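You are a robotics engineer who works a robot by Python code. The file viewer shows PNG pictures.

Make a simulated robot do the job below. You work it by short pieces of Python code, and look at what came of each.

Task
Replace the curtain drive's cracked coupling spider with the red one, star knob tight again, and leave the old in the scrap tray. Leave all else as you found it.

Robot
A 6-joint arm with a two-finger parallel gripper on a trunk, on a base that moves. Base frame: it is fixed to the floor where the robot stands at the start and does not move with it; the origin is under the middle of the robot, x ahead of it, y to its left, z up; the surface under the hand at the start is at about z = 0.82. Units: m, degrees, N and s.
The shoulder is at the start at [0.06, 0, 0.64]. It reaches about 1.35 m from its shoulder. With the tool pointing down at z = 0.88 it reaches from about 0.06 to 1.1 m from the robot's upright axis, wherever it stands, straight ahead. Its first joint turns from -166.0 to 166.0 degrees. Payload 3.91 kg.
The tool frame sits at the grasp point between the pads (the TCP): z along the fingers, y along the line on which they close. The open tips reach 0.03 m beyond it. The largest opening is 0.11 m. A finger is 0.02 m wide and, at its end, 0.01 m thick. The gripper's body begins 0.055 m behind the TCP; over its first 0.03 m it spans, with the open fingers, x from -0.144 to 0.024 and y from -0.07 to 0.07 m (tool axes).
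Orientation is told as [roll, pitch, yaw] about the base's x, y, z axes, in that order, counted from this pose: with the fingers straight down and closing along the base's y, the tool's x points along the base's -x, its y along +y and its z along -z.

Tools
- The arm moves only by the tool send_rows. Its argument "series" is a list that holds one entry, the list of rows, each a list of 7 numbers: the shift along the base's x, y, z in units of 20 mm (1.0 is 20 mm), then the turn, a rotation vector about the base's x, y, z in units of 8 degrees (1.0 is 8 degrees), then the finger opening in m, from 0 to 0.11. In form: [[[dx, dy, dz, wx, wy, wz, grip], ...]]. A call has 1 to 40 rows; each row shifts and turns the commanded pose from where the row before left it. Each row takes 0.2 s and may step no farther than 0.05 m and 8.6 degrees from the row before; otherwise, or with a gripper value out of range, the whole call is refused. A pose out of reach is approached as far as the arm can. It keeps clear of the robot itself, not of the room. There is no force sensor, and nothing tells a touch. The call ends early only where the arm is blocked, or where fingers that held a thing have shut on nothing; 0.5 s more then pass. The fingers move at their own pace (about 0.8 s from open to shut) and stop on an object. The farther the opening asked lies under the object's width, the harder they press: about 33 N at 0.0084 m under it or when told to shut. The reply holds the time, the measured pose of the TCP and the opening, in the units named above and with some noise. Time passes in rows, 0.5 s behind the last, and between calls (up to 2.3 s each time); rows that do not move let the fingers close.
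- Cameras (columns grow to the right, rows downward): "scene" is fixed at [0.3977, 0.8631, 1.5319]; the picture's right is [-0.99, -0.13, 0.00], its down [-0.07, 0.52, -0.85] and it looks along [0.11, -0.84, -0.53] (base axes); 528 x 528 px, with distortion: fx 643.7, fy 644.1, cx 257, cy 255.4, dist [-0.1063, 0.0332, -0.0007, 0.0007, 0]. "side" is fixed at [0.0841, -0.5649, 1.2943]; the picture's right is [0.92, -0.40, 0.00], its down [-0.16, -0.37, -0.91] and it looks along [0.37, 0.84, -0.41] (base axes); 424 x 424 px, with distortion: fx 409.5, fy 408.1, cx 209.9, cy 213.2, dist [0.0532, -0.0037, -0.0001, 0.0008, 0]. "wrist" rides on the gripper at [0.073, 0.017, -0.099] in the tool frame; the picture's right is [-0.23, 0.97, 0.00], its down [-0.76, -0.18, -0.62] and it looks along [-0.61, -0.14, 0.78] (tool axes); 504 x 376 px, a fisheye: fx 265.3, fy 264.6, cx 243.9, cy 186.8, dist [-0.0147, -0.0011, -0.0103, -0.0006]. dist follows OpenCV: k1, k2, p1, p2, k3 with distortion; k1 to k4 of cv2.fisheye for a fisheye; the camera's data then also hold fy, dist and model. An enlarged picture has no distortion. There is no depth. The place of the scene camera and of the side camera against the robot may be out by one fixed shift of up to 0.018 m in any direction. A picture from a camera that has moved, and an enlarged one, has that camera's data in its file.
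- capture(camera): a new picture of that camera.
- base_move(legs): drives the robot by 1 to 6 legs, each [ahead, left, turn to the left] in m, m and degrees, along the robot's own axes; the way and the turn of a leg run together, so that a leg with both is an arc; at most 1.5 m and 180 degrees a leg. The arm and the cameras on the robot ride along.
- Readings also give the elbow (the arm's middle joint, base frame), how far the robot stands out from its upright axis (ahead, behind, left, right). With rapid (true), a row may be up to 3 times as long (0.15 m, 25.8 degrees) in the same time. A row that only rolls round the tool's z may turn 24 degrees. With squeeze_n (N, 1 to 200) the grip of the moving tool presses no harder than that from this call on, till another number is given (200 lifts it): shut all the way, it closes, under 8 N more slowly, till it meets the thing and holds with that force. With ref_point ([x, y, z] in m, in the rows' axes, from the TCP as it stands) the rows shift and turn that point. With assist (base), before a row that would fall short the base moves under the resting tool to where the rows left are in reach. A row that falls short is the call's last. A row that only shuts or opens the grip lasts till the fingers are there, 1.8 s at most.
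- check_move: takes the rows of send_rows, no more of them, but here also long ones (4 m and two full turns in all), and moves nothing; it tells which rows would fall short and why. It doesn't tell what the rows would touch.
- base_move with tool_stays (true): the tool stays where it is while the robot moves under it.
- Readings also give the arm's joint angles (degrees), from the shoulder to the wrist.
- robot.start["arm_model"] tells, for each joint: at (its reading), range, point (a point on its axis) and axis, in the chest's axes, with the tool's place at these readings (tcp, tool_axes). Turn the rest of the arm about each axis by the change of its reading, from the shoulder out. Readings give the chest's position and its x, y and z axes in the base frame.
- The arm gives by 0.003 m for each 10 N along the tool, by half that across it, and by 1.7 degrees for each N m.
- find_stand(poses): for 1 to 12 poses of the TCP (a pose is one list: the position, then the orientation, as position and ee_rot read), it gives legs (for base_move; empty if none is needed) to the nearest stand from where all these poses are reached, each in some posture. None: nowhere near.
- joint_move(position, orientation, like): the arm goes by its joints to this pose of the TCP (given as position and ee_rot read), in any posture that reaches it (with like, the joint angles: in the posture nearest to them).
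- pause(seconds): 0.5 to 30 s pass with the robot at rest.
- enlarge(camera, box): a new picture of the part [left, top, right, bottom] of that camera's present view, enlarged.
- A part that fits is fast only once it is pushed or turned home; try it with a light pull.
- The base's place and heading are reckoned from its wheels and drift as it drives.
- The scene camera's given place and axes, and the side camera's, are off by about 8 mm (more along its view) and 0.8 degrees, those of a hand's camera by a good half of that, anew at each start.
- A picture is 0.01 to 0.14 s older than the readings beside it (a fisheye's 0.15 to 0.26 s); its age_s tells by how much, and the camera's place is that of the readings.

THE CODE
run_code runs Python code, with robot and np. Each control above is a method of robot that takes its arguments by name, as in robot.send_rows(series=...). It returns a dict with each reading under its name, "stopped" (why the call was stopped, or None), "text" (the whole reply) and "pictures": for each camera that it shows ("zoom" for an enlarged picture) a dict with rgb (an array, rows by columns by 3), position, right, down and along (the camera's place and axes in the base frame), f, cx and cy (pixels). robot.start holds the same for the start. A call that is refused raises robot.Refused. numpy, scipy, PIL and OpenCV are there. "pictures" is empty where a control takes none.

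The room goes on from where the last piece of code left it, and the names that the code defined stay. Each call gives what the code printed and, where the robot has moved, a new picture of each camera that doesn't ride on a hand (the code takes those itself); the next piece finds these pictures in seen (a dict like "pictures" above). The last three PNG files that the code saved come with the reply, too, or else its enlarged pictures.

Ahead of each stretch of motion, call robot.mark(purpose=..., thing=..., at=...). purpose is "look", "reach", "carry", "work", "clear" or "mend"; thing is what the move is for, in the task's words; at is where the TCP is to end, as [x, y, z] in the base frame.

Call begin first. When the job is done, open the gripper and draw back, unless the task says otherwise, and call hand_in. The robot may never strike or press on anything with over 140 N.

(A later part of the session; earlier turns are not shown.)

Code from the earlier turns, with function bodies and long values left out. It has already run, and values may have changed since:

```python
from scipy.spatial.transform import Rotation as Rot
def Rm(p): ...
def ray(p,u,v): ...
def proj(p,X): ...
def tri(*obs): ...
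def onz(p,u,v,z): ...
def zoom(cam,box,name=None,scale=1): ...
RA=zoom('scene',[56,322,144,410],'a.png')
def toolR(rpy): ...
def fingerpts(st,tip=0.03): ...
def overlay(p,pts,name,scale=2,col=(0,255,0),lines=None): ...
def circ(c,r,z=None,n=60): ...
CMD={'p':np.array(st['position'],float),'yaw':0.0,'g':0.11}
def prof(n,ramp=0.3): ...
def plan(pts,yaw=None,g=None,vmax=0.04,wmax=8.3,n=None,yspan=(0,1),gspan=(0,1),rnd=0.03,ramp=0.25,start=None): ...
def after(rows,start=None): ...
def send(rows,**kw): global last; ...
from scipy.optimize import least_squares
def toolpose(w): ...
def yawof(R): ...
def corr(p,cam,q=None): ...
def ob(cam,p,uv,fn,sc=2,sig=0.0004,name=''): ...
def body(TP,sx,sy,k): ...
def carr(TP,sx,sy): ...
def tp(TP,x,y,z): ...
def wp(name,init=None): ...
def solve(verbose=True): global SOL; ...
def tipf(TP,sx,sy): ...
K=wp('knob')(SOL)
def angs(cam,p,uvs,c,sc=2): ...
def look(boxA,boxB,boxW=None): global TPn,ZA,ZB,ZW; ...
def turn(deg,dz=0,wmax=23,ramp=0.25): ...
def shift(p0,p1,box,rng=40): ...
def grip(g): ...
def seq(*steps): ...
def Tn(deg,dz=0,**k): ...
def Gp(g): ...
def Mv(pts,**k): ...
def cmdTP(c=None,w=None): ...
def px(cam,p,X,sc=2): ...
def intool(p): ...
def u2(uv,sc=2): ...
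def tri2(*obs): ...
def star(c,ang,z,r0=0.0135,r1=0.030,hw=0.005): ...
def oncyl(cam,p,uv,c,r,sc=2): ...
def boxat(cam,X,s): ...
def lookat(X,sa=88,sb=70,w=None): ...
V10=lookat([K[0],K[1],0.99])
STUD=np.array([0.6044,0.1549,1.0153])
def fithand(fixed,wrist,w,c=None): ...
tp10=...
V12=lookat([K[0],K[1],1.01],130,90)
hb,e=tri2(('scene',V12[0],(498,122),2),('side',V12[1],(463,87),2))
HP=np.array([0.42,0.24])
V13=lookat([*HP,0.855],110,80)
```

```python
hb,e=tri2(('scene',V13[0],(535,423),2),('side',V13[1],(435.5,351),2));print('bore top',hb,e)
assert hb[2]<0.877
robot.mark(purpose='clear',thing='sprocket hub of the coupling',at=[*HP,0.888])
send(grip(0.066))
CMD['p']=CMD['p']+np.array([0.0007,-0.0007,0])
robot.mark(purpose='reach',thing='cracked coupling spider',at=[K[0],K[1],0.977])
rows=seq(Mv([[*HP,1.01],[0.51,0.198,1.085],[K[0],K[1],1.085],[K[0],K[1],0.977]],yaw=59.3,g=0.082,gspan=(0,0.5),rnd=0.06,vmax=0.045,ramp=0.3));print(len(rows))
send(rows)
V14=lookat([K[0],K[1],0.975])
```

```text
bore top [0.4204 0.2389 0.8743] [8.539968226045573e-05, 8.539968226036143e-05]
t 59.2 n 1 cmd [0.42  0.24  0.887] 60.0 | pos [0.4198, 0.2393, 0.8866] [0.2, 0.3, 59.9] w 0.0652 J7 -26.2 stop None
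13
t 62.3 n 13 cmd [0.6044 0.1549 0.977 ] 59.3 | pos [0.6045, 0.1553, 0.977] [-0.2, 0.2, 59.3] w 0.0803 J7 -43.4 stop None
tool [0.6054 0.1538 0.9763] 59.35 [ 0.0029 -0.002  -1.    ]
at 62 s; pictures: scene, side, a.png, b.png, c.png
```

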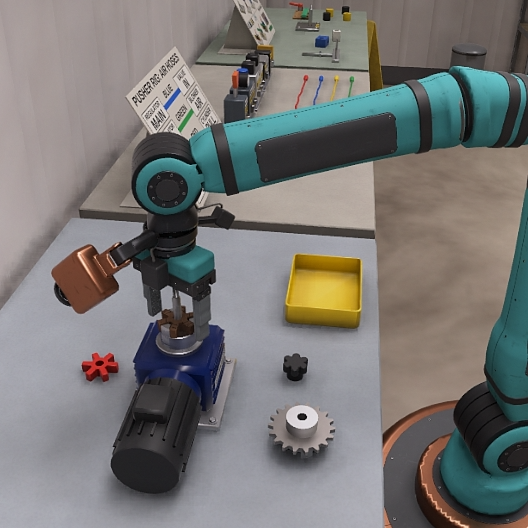

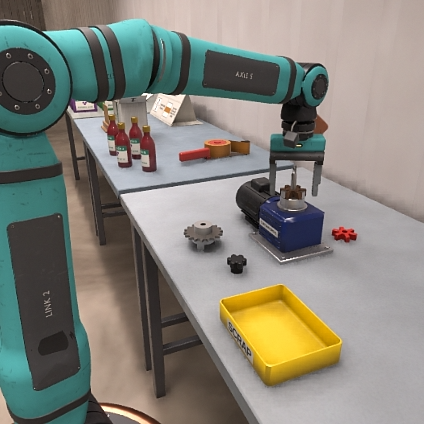

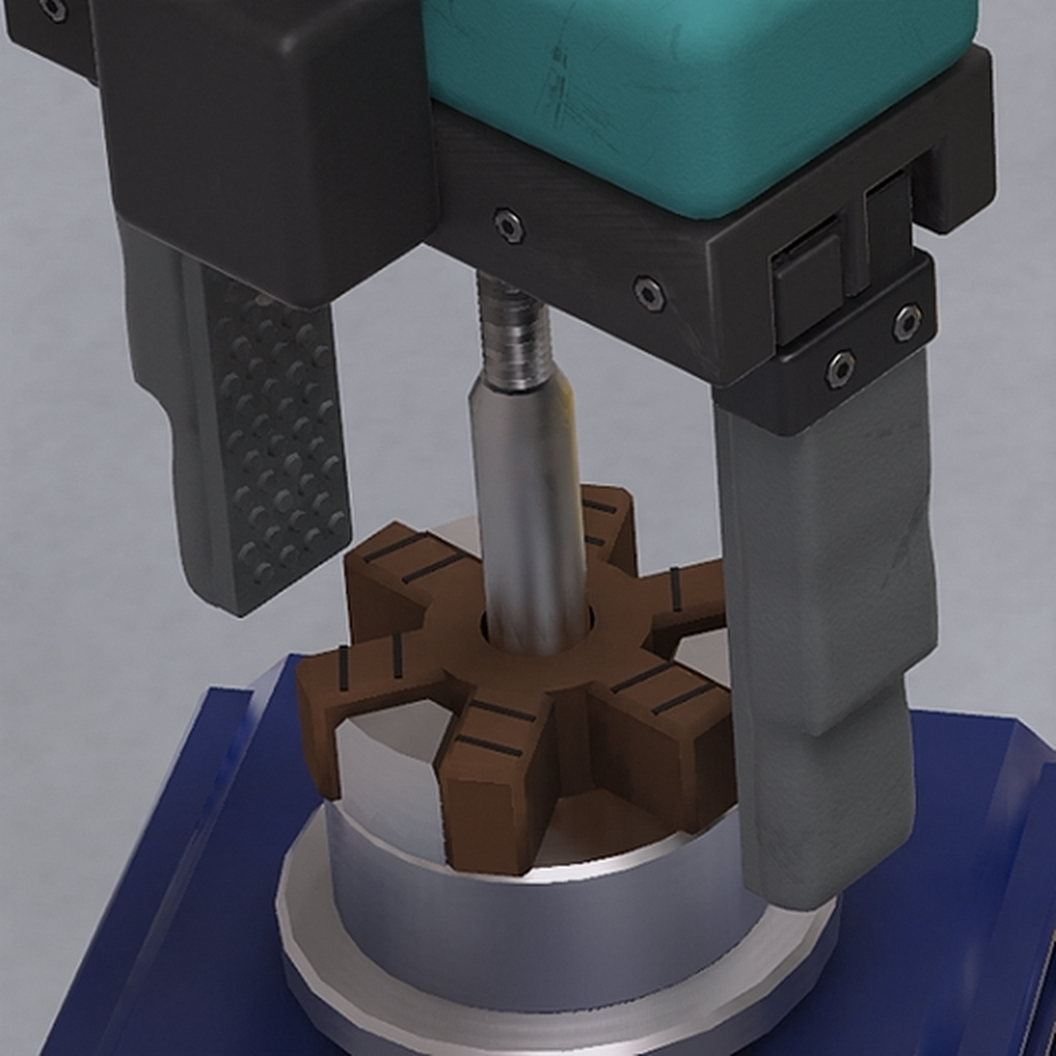

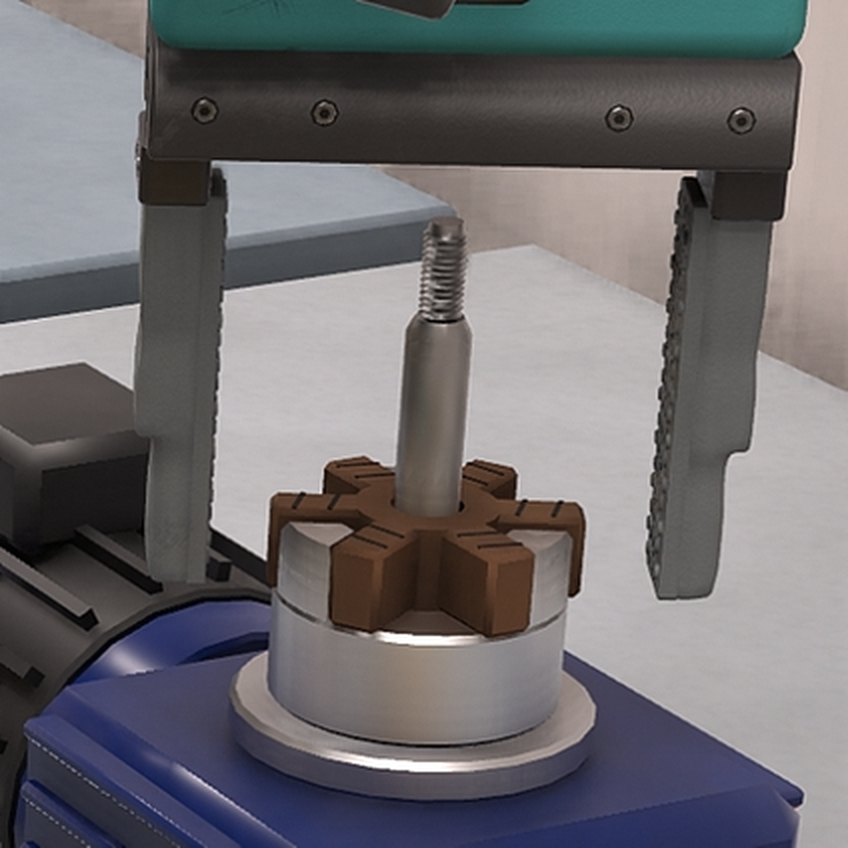

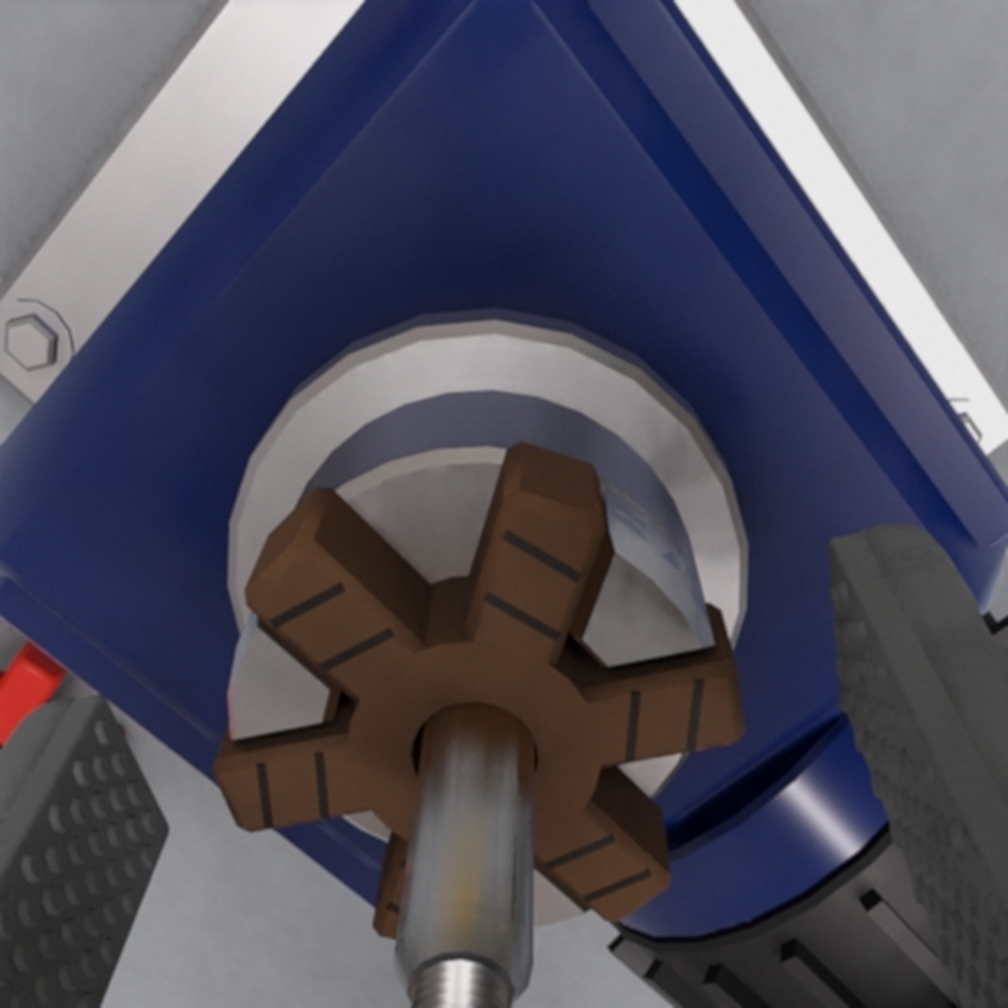

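```python
def B_(sx,sy,k):return lambda T:body(T,sx,sy,k)
def C_(sx,sy):return lambda T:carr(T,sx,sy)
def T_(sx,sy):return lambda T:tipf(T,sx,sy)
V=V14
tp14=fithand([('scene',V[0],(509,226),B_(-1,1,1)),('scene',V[0],(650,293),B_(-1,1,2)),('scene',V[0],(841,370),C_(-1,1)),('scene',V[0],(907,323),C_(1,1)),('scene',V[0],(241,618),T_(-1,-1)),
 ('side',V[1],(204,111),B_(1,1,2)),('side',V[1],(324,113),B_(1,1,1)),('side',V[1],(619,118),B_(1,-1,1)),('side',V[1],(741,120),B_(1,-1,2)),('side',V[1],(204,583),T_(1,1)),('side',V[1],(659,600),T_(1,-1))],
 [(V[2],(27,342),wp('bC')(SOL))],0.081)
L=[star(K,29.3,0.9618),circ(K,0.0068,0.9618),circ(K,0.027,0.9465)]
overlay(corr(V[0],'scene'),None,'a.png',lines=L)
overlay(intool(V[2]),None,'c.png',lines=[(l-tp14[0])@tp14[1] for l in L])
RED=wp('red')(SOL)
overlay(corr(RA,'scene'),None,'b.png',lines=[star(RED,6,RED[2]),circ(RED,0.0068),star(RED,6,0.8205)])
```

```text
hand - cmd (mm,deg) [ 0.57 -0.59  0.38 -0.04 -0.13 -0.05] max res 1.9
at 62 s; pictures: a.png, c.png, b.png
```

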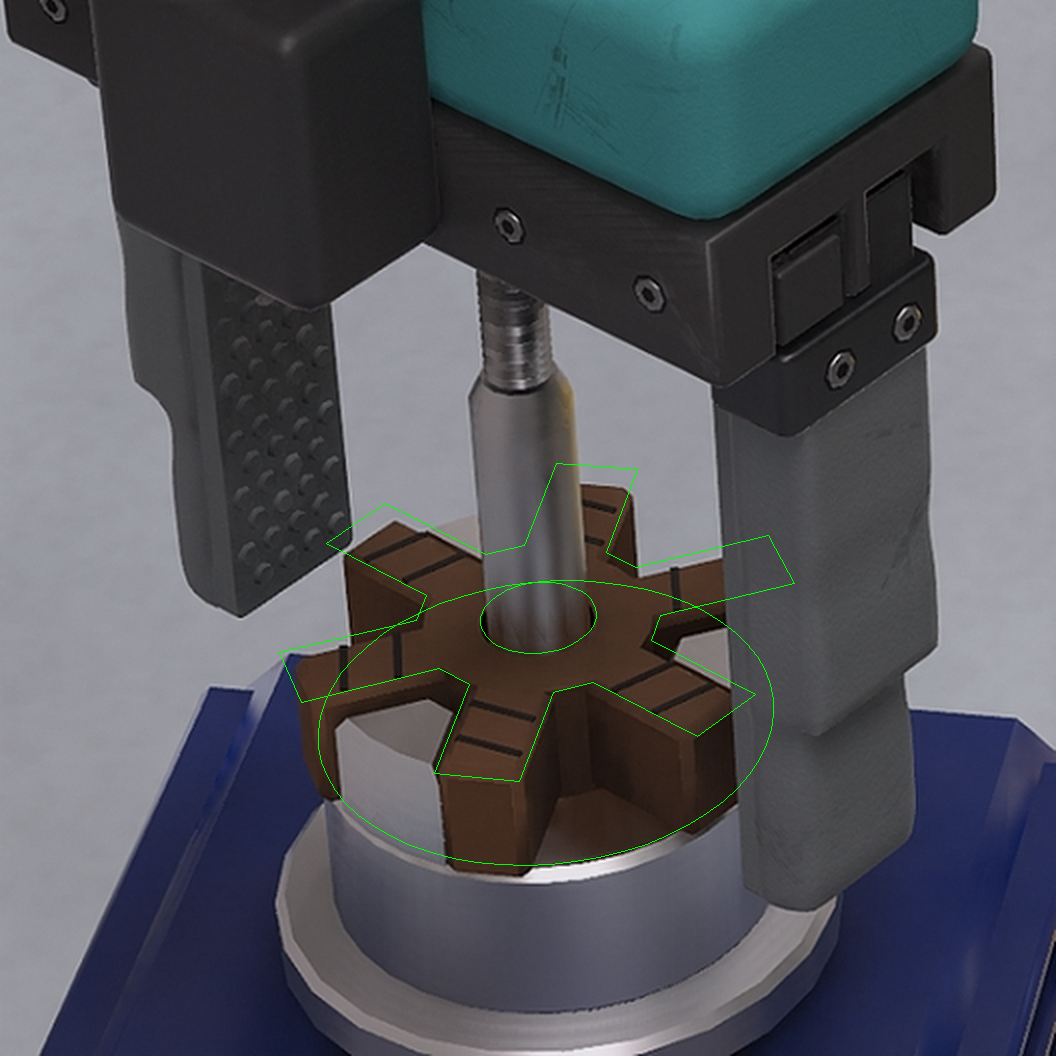

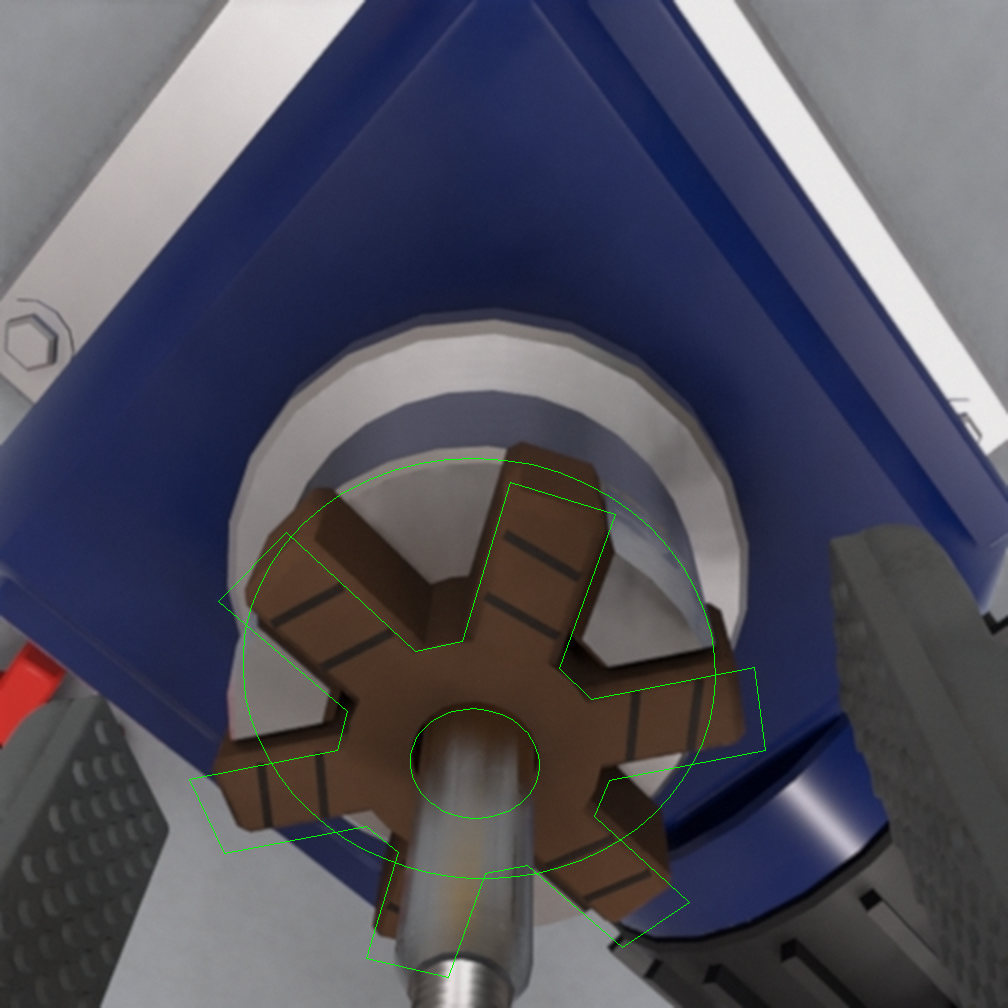

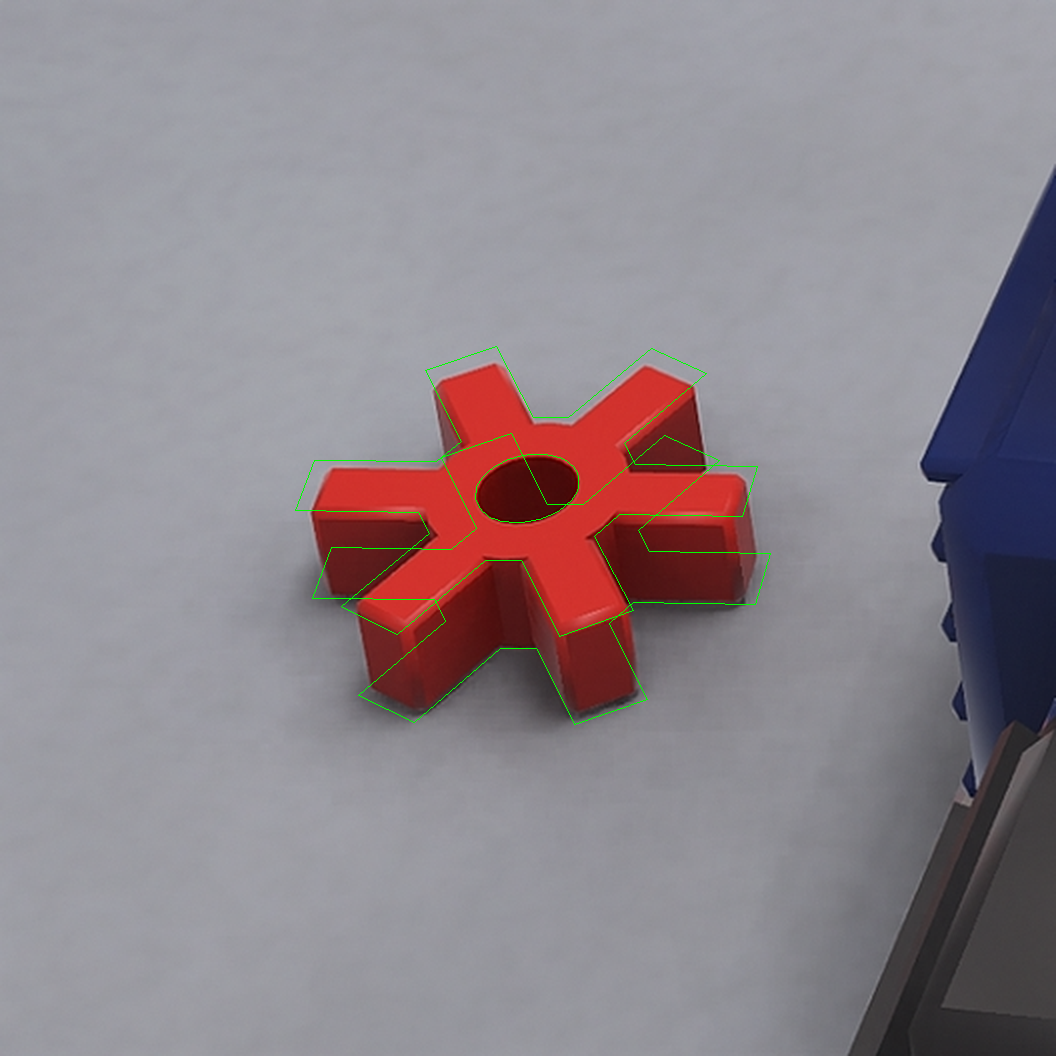

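```python
CMD['p']=tp14[0].copy()
send(seq(Mv([[K[0],K[1],0.977]],g=0.068,n=1),Gp(0)),squeeze_n=20)
V15=lookat([K[0],K[1],0.975])
assert 0.052<last['gripper_width']<0.061
TR=np.array([0.402,-0.11])
robot.mark(purpose='carry',thing='cracked coupling spider',at=[*TR,0.857])
send(plan([[K[0],K[1],1.068]],vmax=0.015,ramp=0.35))
V16=lookat([K[0],K[1],0.995],110,80)
```

```text
t 63.5 n 2 cmd [0.6044 0.1549 0.977 ] 59.3 | pos [0.6041, 0.1553, 0.9774] [0.1, -0.1, 59.4] w 0.0562 J7 -43.6 stop None
tool [0.6049 0.1543 0.9766] 59.43 [-0.0004  0.0022 -1.    ]
t 65.8 n 9 cmd [0.6044 0.1549 1.068 ] 59.3 | pos [0.6049, 0.1551, 1.0674] [0.1, 0.0, 59.4] w 0.0562 J7 -43.5 stop None
tool [0.604  0.1545 1.0657] 59.36 [-0.0012  0.0014 -1.    ]
at 66 s; pictures: scene, side, a.png, b.png, c.png
```

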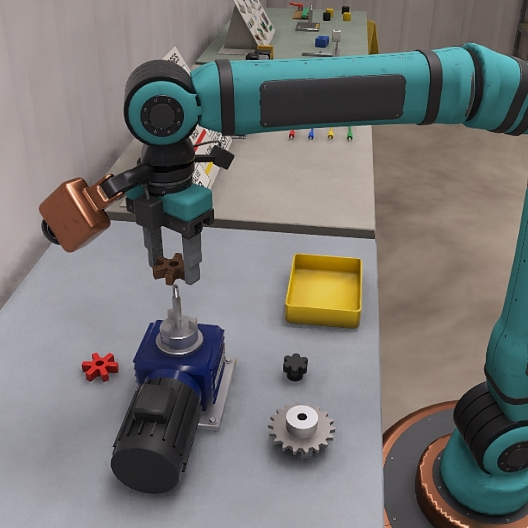

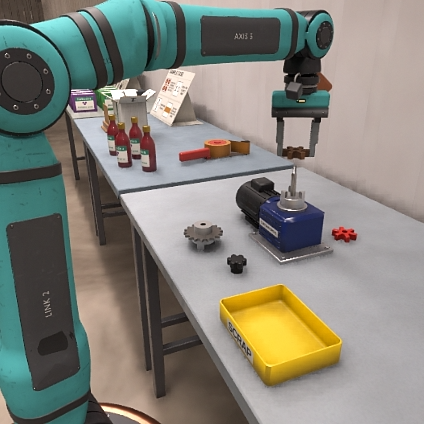

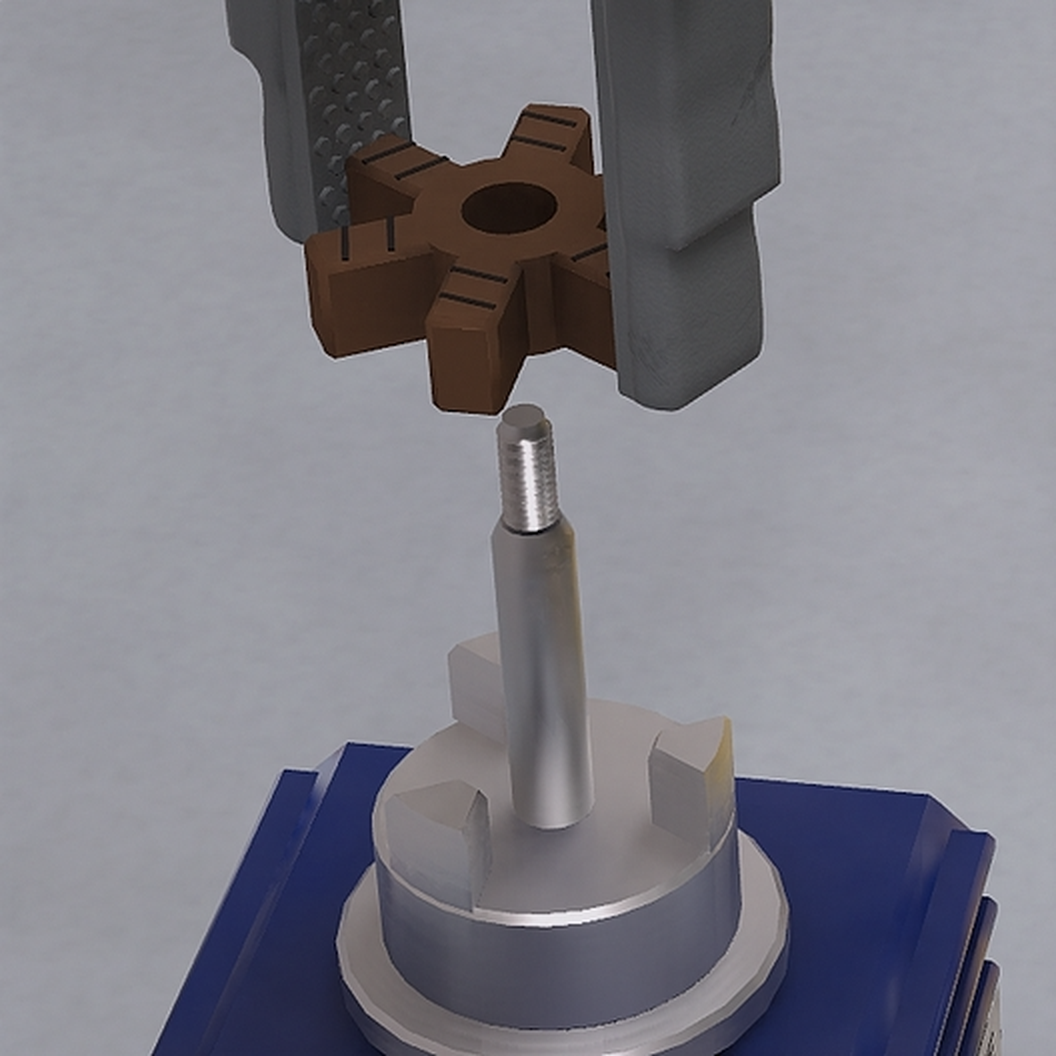

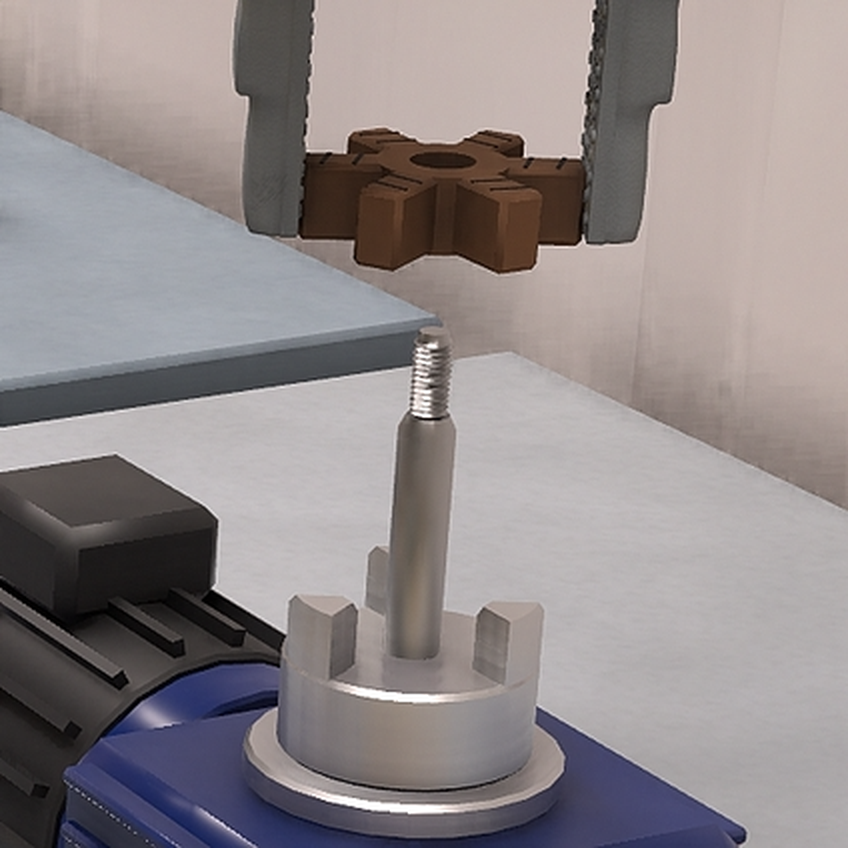

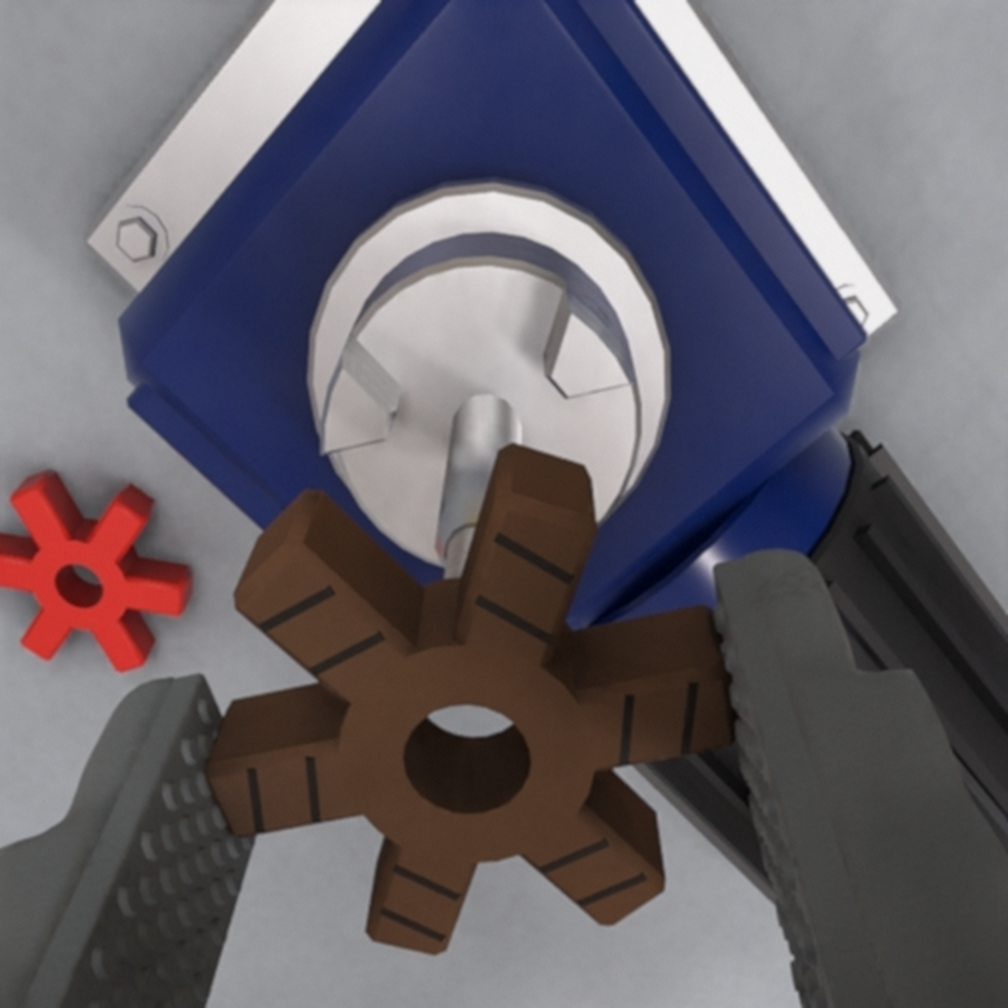

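```python
robot.mark(purpose='carry',thing='cracked coupling spider',at=[*TR,0.8555])
send(seq(Mv([[0.53,0.06,1.068],[*TR,0.99],[*TR,0.861]],yaw=42,yspan=(0,0.85),rnd=0.08,vmax=0.045,ramp=0.3),Mv([[*TR,0.8555]],n=2)))
V17=lookat([*TR,0.84],110,110)
```

```text
t 69.3 n 16 cmd [ 0.402  -0.11    0.8555] 42.0 | pos [0.402, -0.1087, 0.8554] [-0.1, 0.0, 42.2] w 0.0562 J7 -59.9 stop None
tool [ 0.4013 -0.1092  0.8558] 42.08 [ 0.0012  0.0014 -1.    ]
at 69 s; pictures: scene, side, a.png, b.png, c.png
```

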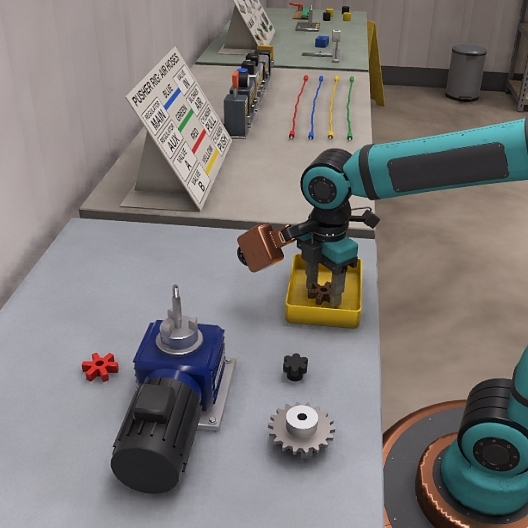

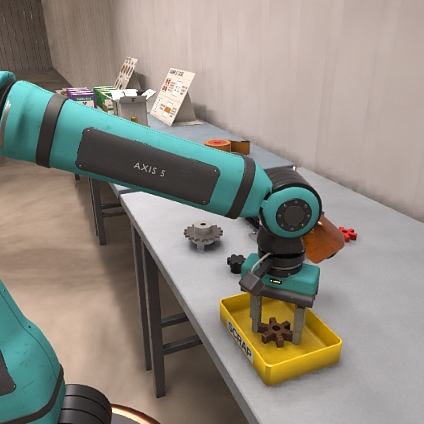

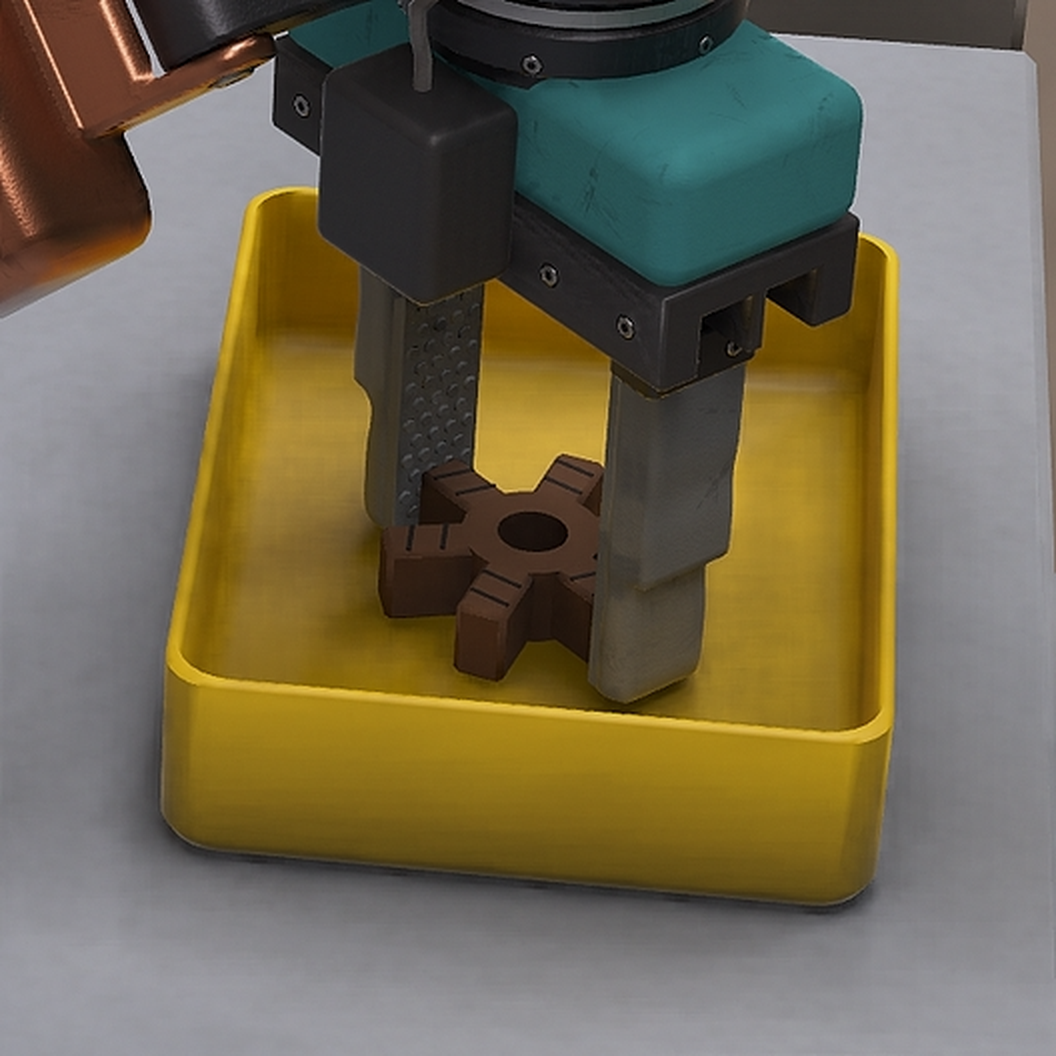

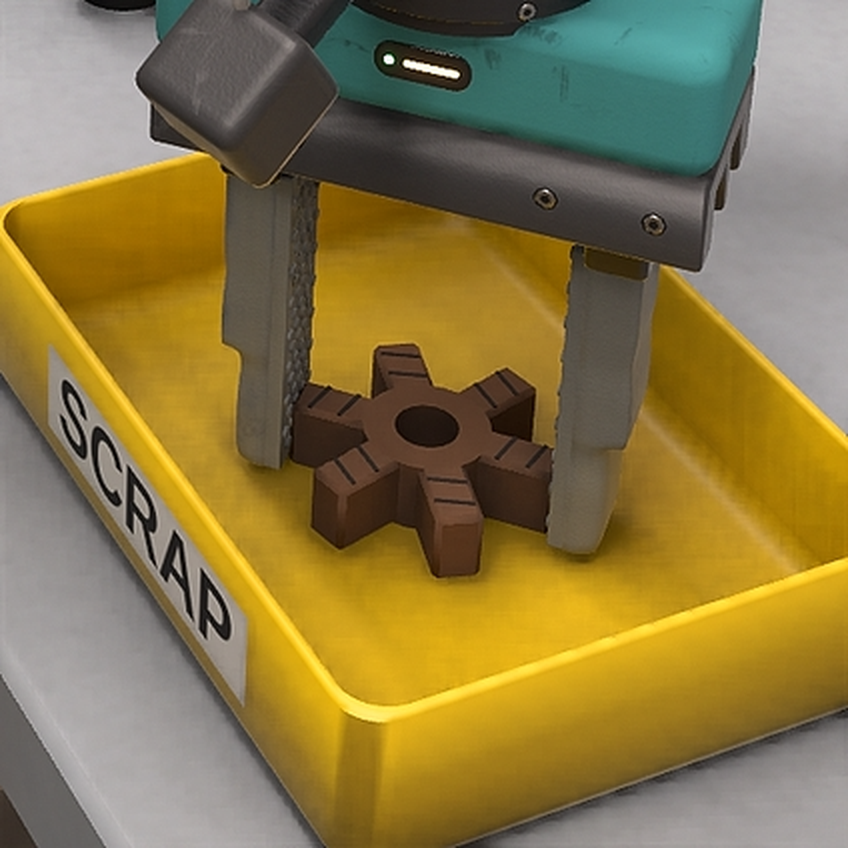

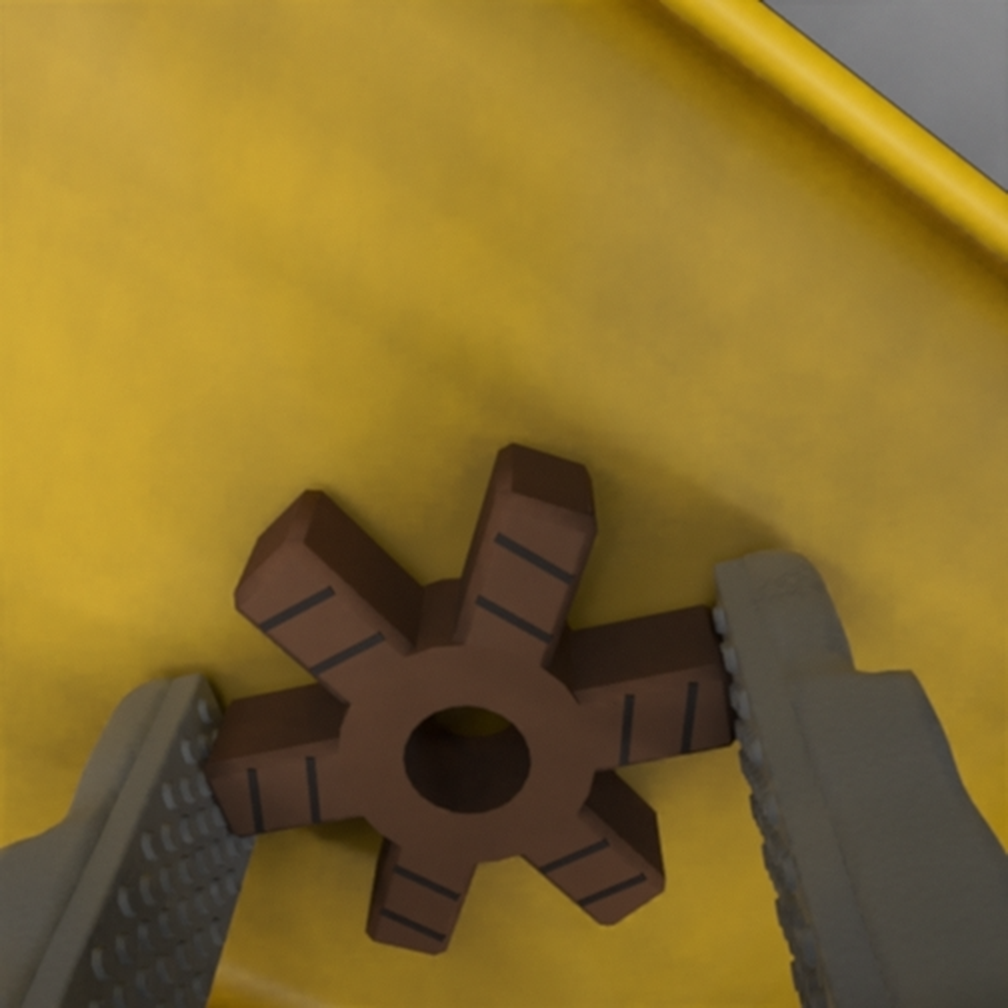

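```python
robot.mark(purpose='clear',thing='cracked coupling spider',at=[*TR,0.8555])
send(grip(0.078))
robot.mark(purpose='reach',thing='red spider',at=[RED[0],RED[1],0.8535])
rows=seq(Mv([[*TR,0.97],[0.66,0.02,0.99],[RED[0],RED[1],0.97],[RED[0],RED[1],0.8535]],yaw=36,rnd=0.07,vmax=0.048,ramp=0.25));print(len(rows))
send(rows)
V18=lookat([RED[0],RED[1],0.86])
```

```text
t 69.8 n 1 cmd [ 0.402  -0.11    0.8555] 42.0 | pos [0.4035, -0.1097, 0.8538] [-0.1, 0.0, 42.2] w 0.0782 J7 -59.9 stop None
17
t 73.7 n 17 cmd [0.7449 0.1301 0.8535] 36.0 | pos [0.7464, 0.1301, 0.8521] [0.1, 0.2, 36.1] w 0.0782 J7 -25.2 stop None
tool [0.7455 0.1307 0.8537] 36.06 [-0.0009 -0.002  -1.    ]
at 74 s; pictures: scene, side, a.png, b.png, c.png
```

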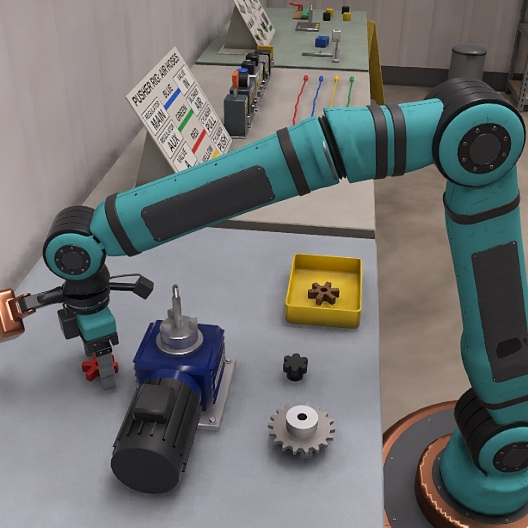

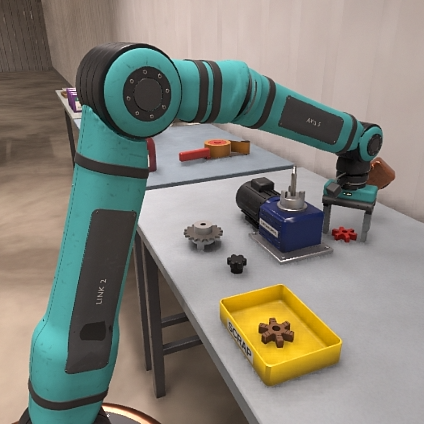

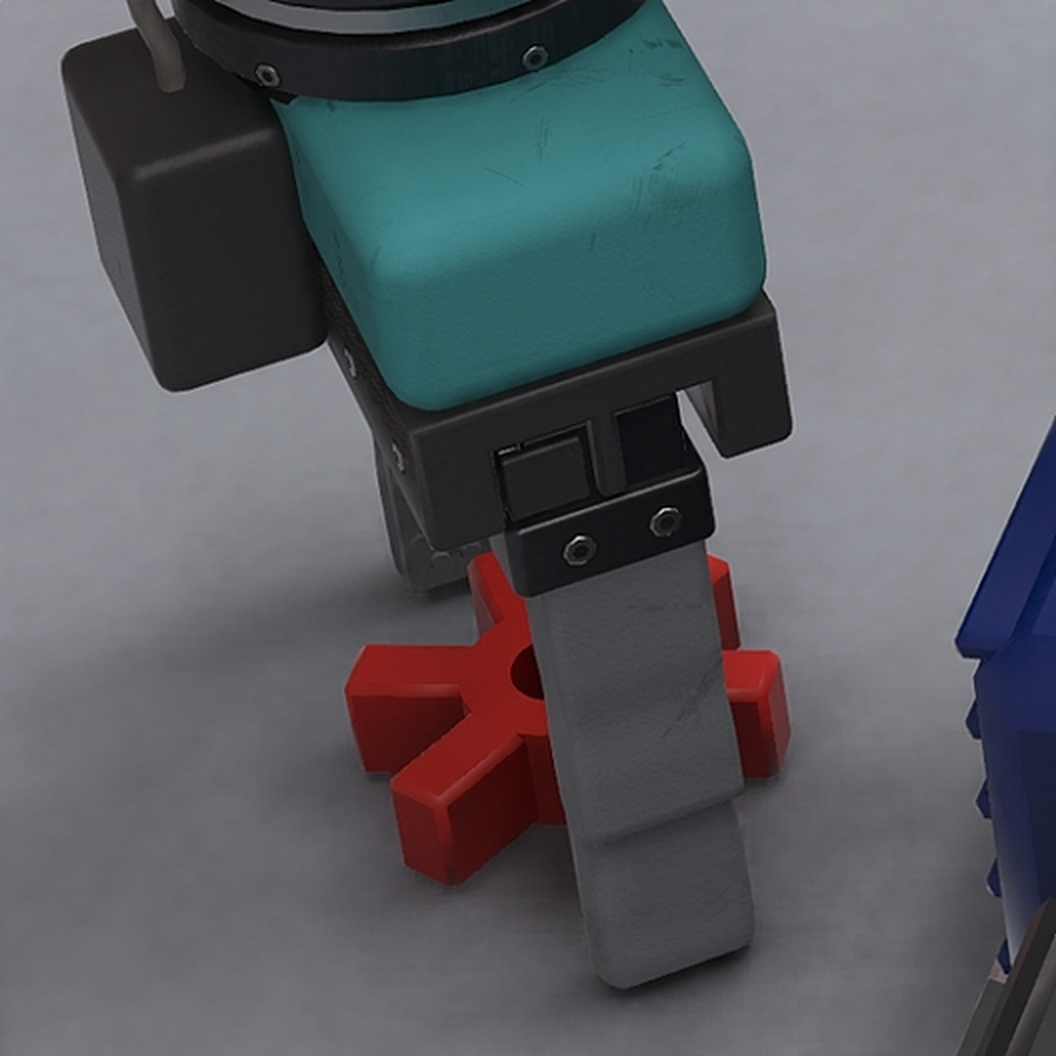

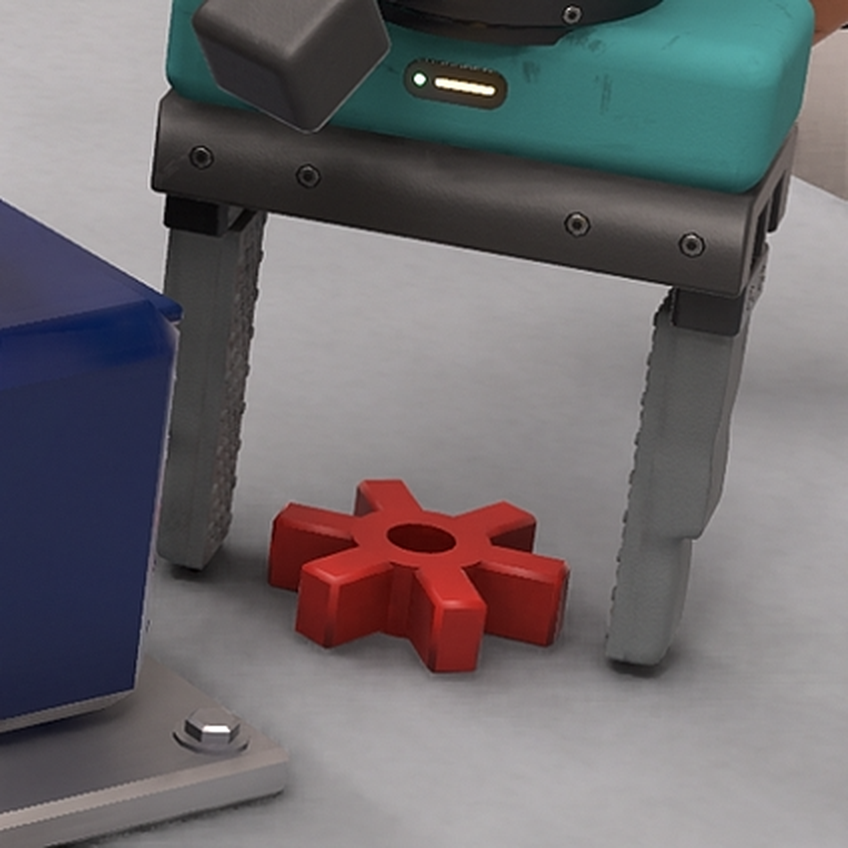

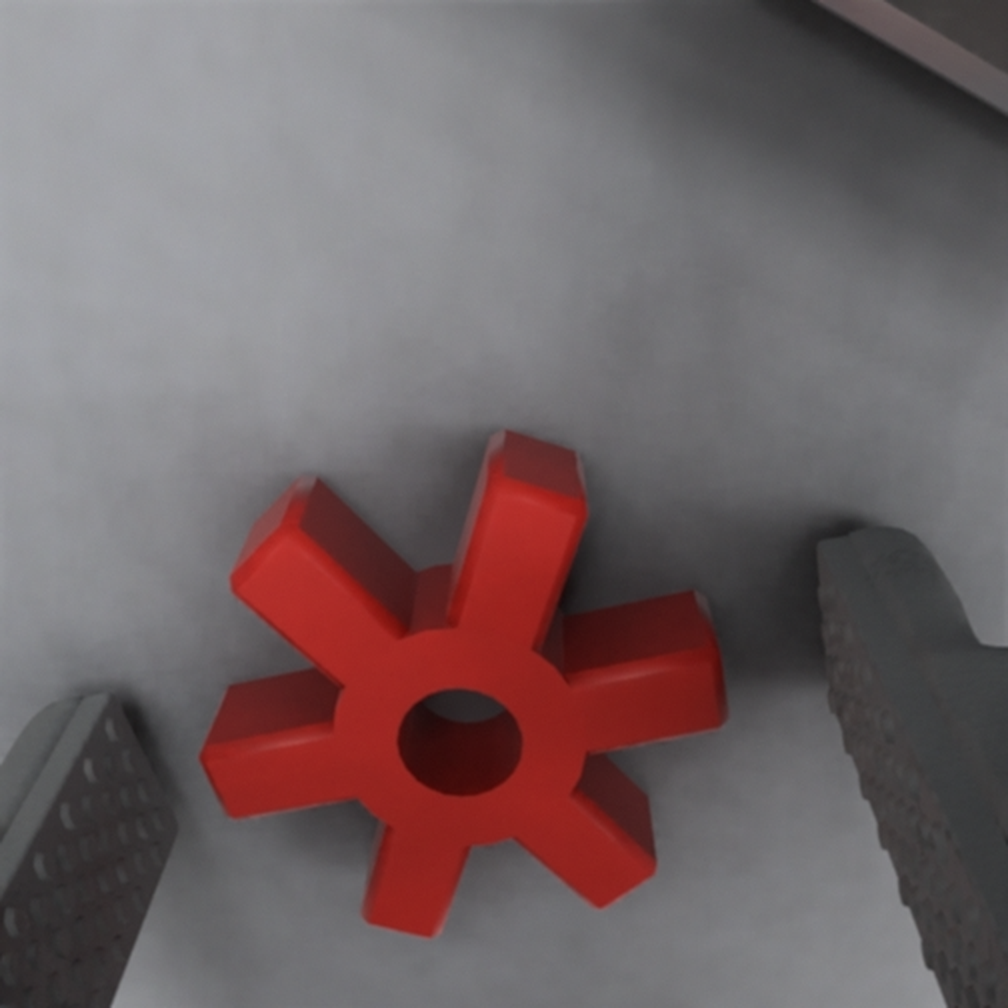

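```python
o_old=onz(intool(V16[2]),*u2((467,758)),0.0158);o=onz(intool(V18[2]),*u2((460,742)),0.0172);print(o_old,o)
d=toolR([0,0,36])@np.array([o[0],o[1],0])
send(seq(Mv([CMD['p']+d+[0,0,-0.001]],g=0.068,n=1),Gp(0)),squeeze_n=25)
V19=lookat([RED[0],RED[1],0.86])
assert 0.052<last['gripper_width']<0.061
robot.mark(purpose='carry',thing='red spider',at=[K[0],K[1],0.977])
x,y,_=CMD['p']
send(seq(Mv([[x,y,1.075],[K[0],K[1],1.075],[K[0],K[1],1.057]],yaw=59.3,yspan=(0.2,0.95),rnd=0.07,vmax=0.04,ramp=0.3)))
V20=lookat([K[0],K[1],0.995],110,80)
```

```text
[0.0007 0.0002 0.0158] [ 0.002  -0.0003  0.0172]
t 74.9 n 2 cmd [0.7434 0.1287 0.8525] 36.0 | pos [0.7447, 0.1303, 0.851] [-0.2, 0.0, 36.0] w 0.056 J7 -25.2 stop None
tool [0.7431 0.1292 0.8522] 36.04 [ 0.0059 -0.0021 -1.    ]
t 77.6 n 12 cmd [0.6044 0.1549 1.057 ] 59.3 | pos [0.6032, 0.1564, 1.0567] [0.2, -0.1, 59.3] w 0.056 J7 -43.3 stop None
tool [0.6031 0.1565 1.0575] 59.24 [-0.0002  0.006  -1.    ]
at 78 s; pictures: scene, side, a.png, b.png, c.png
```

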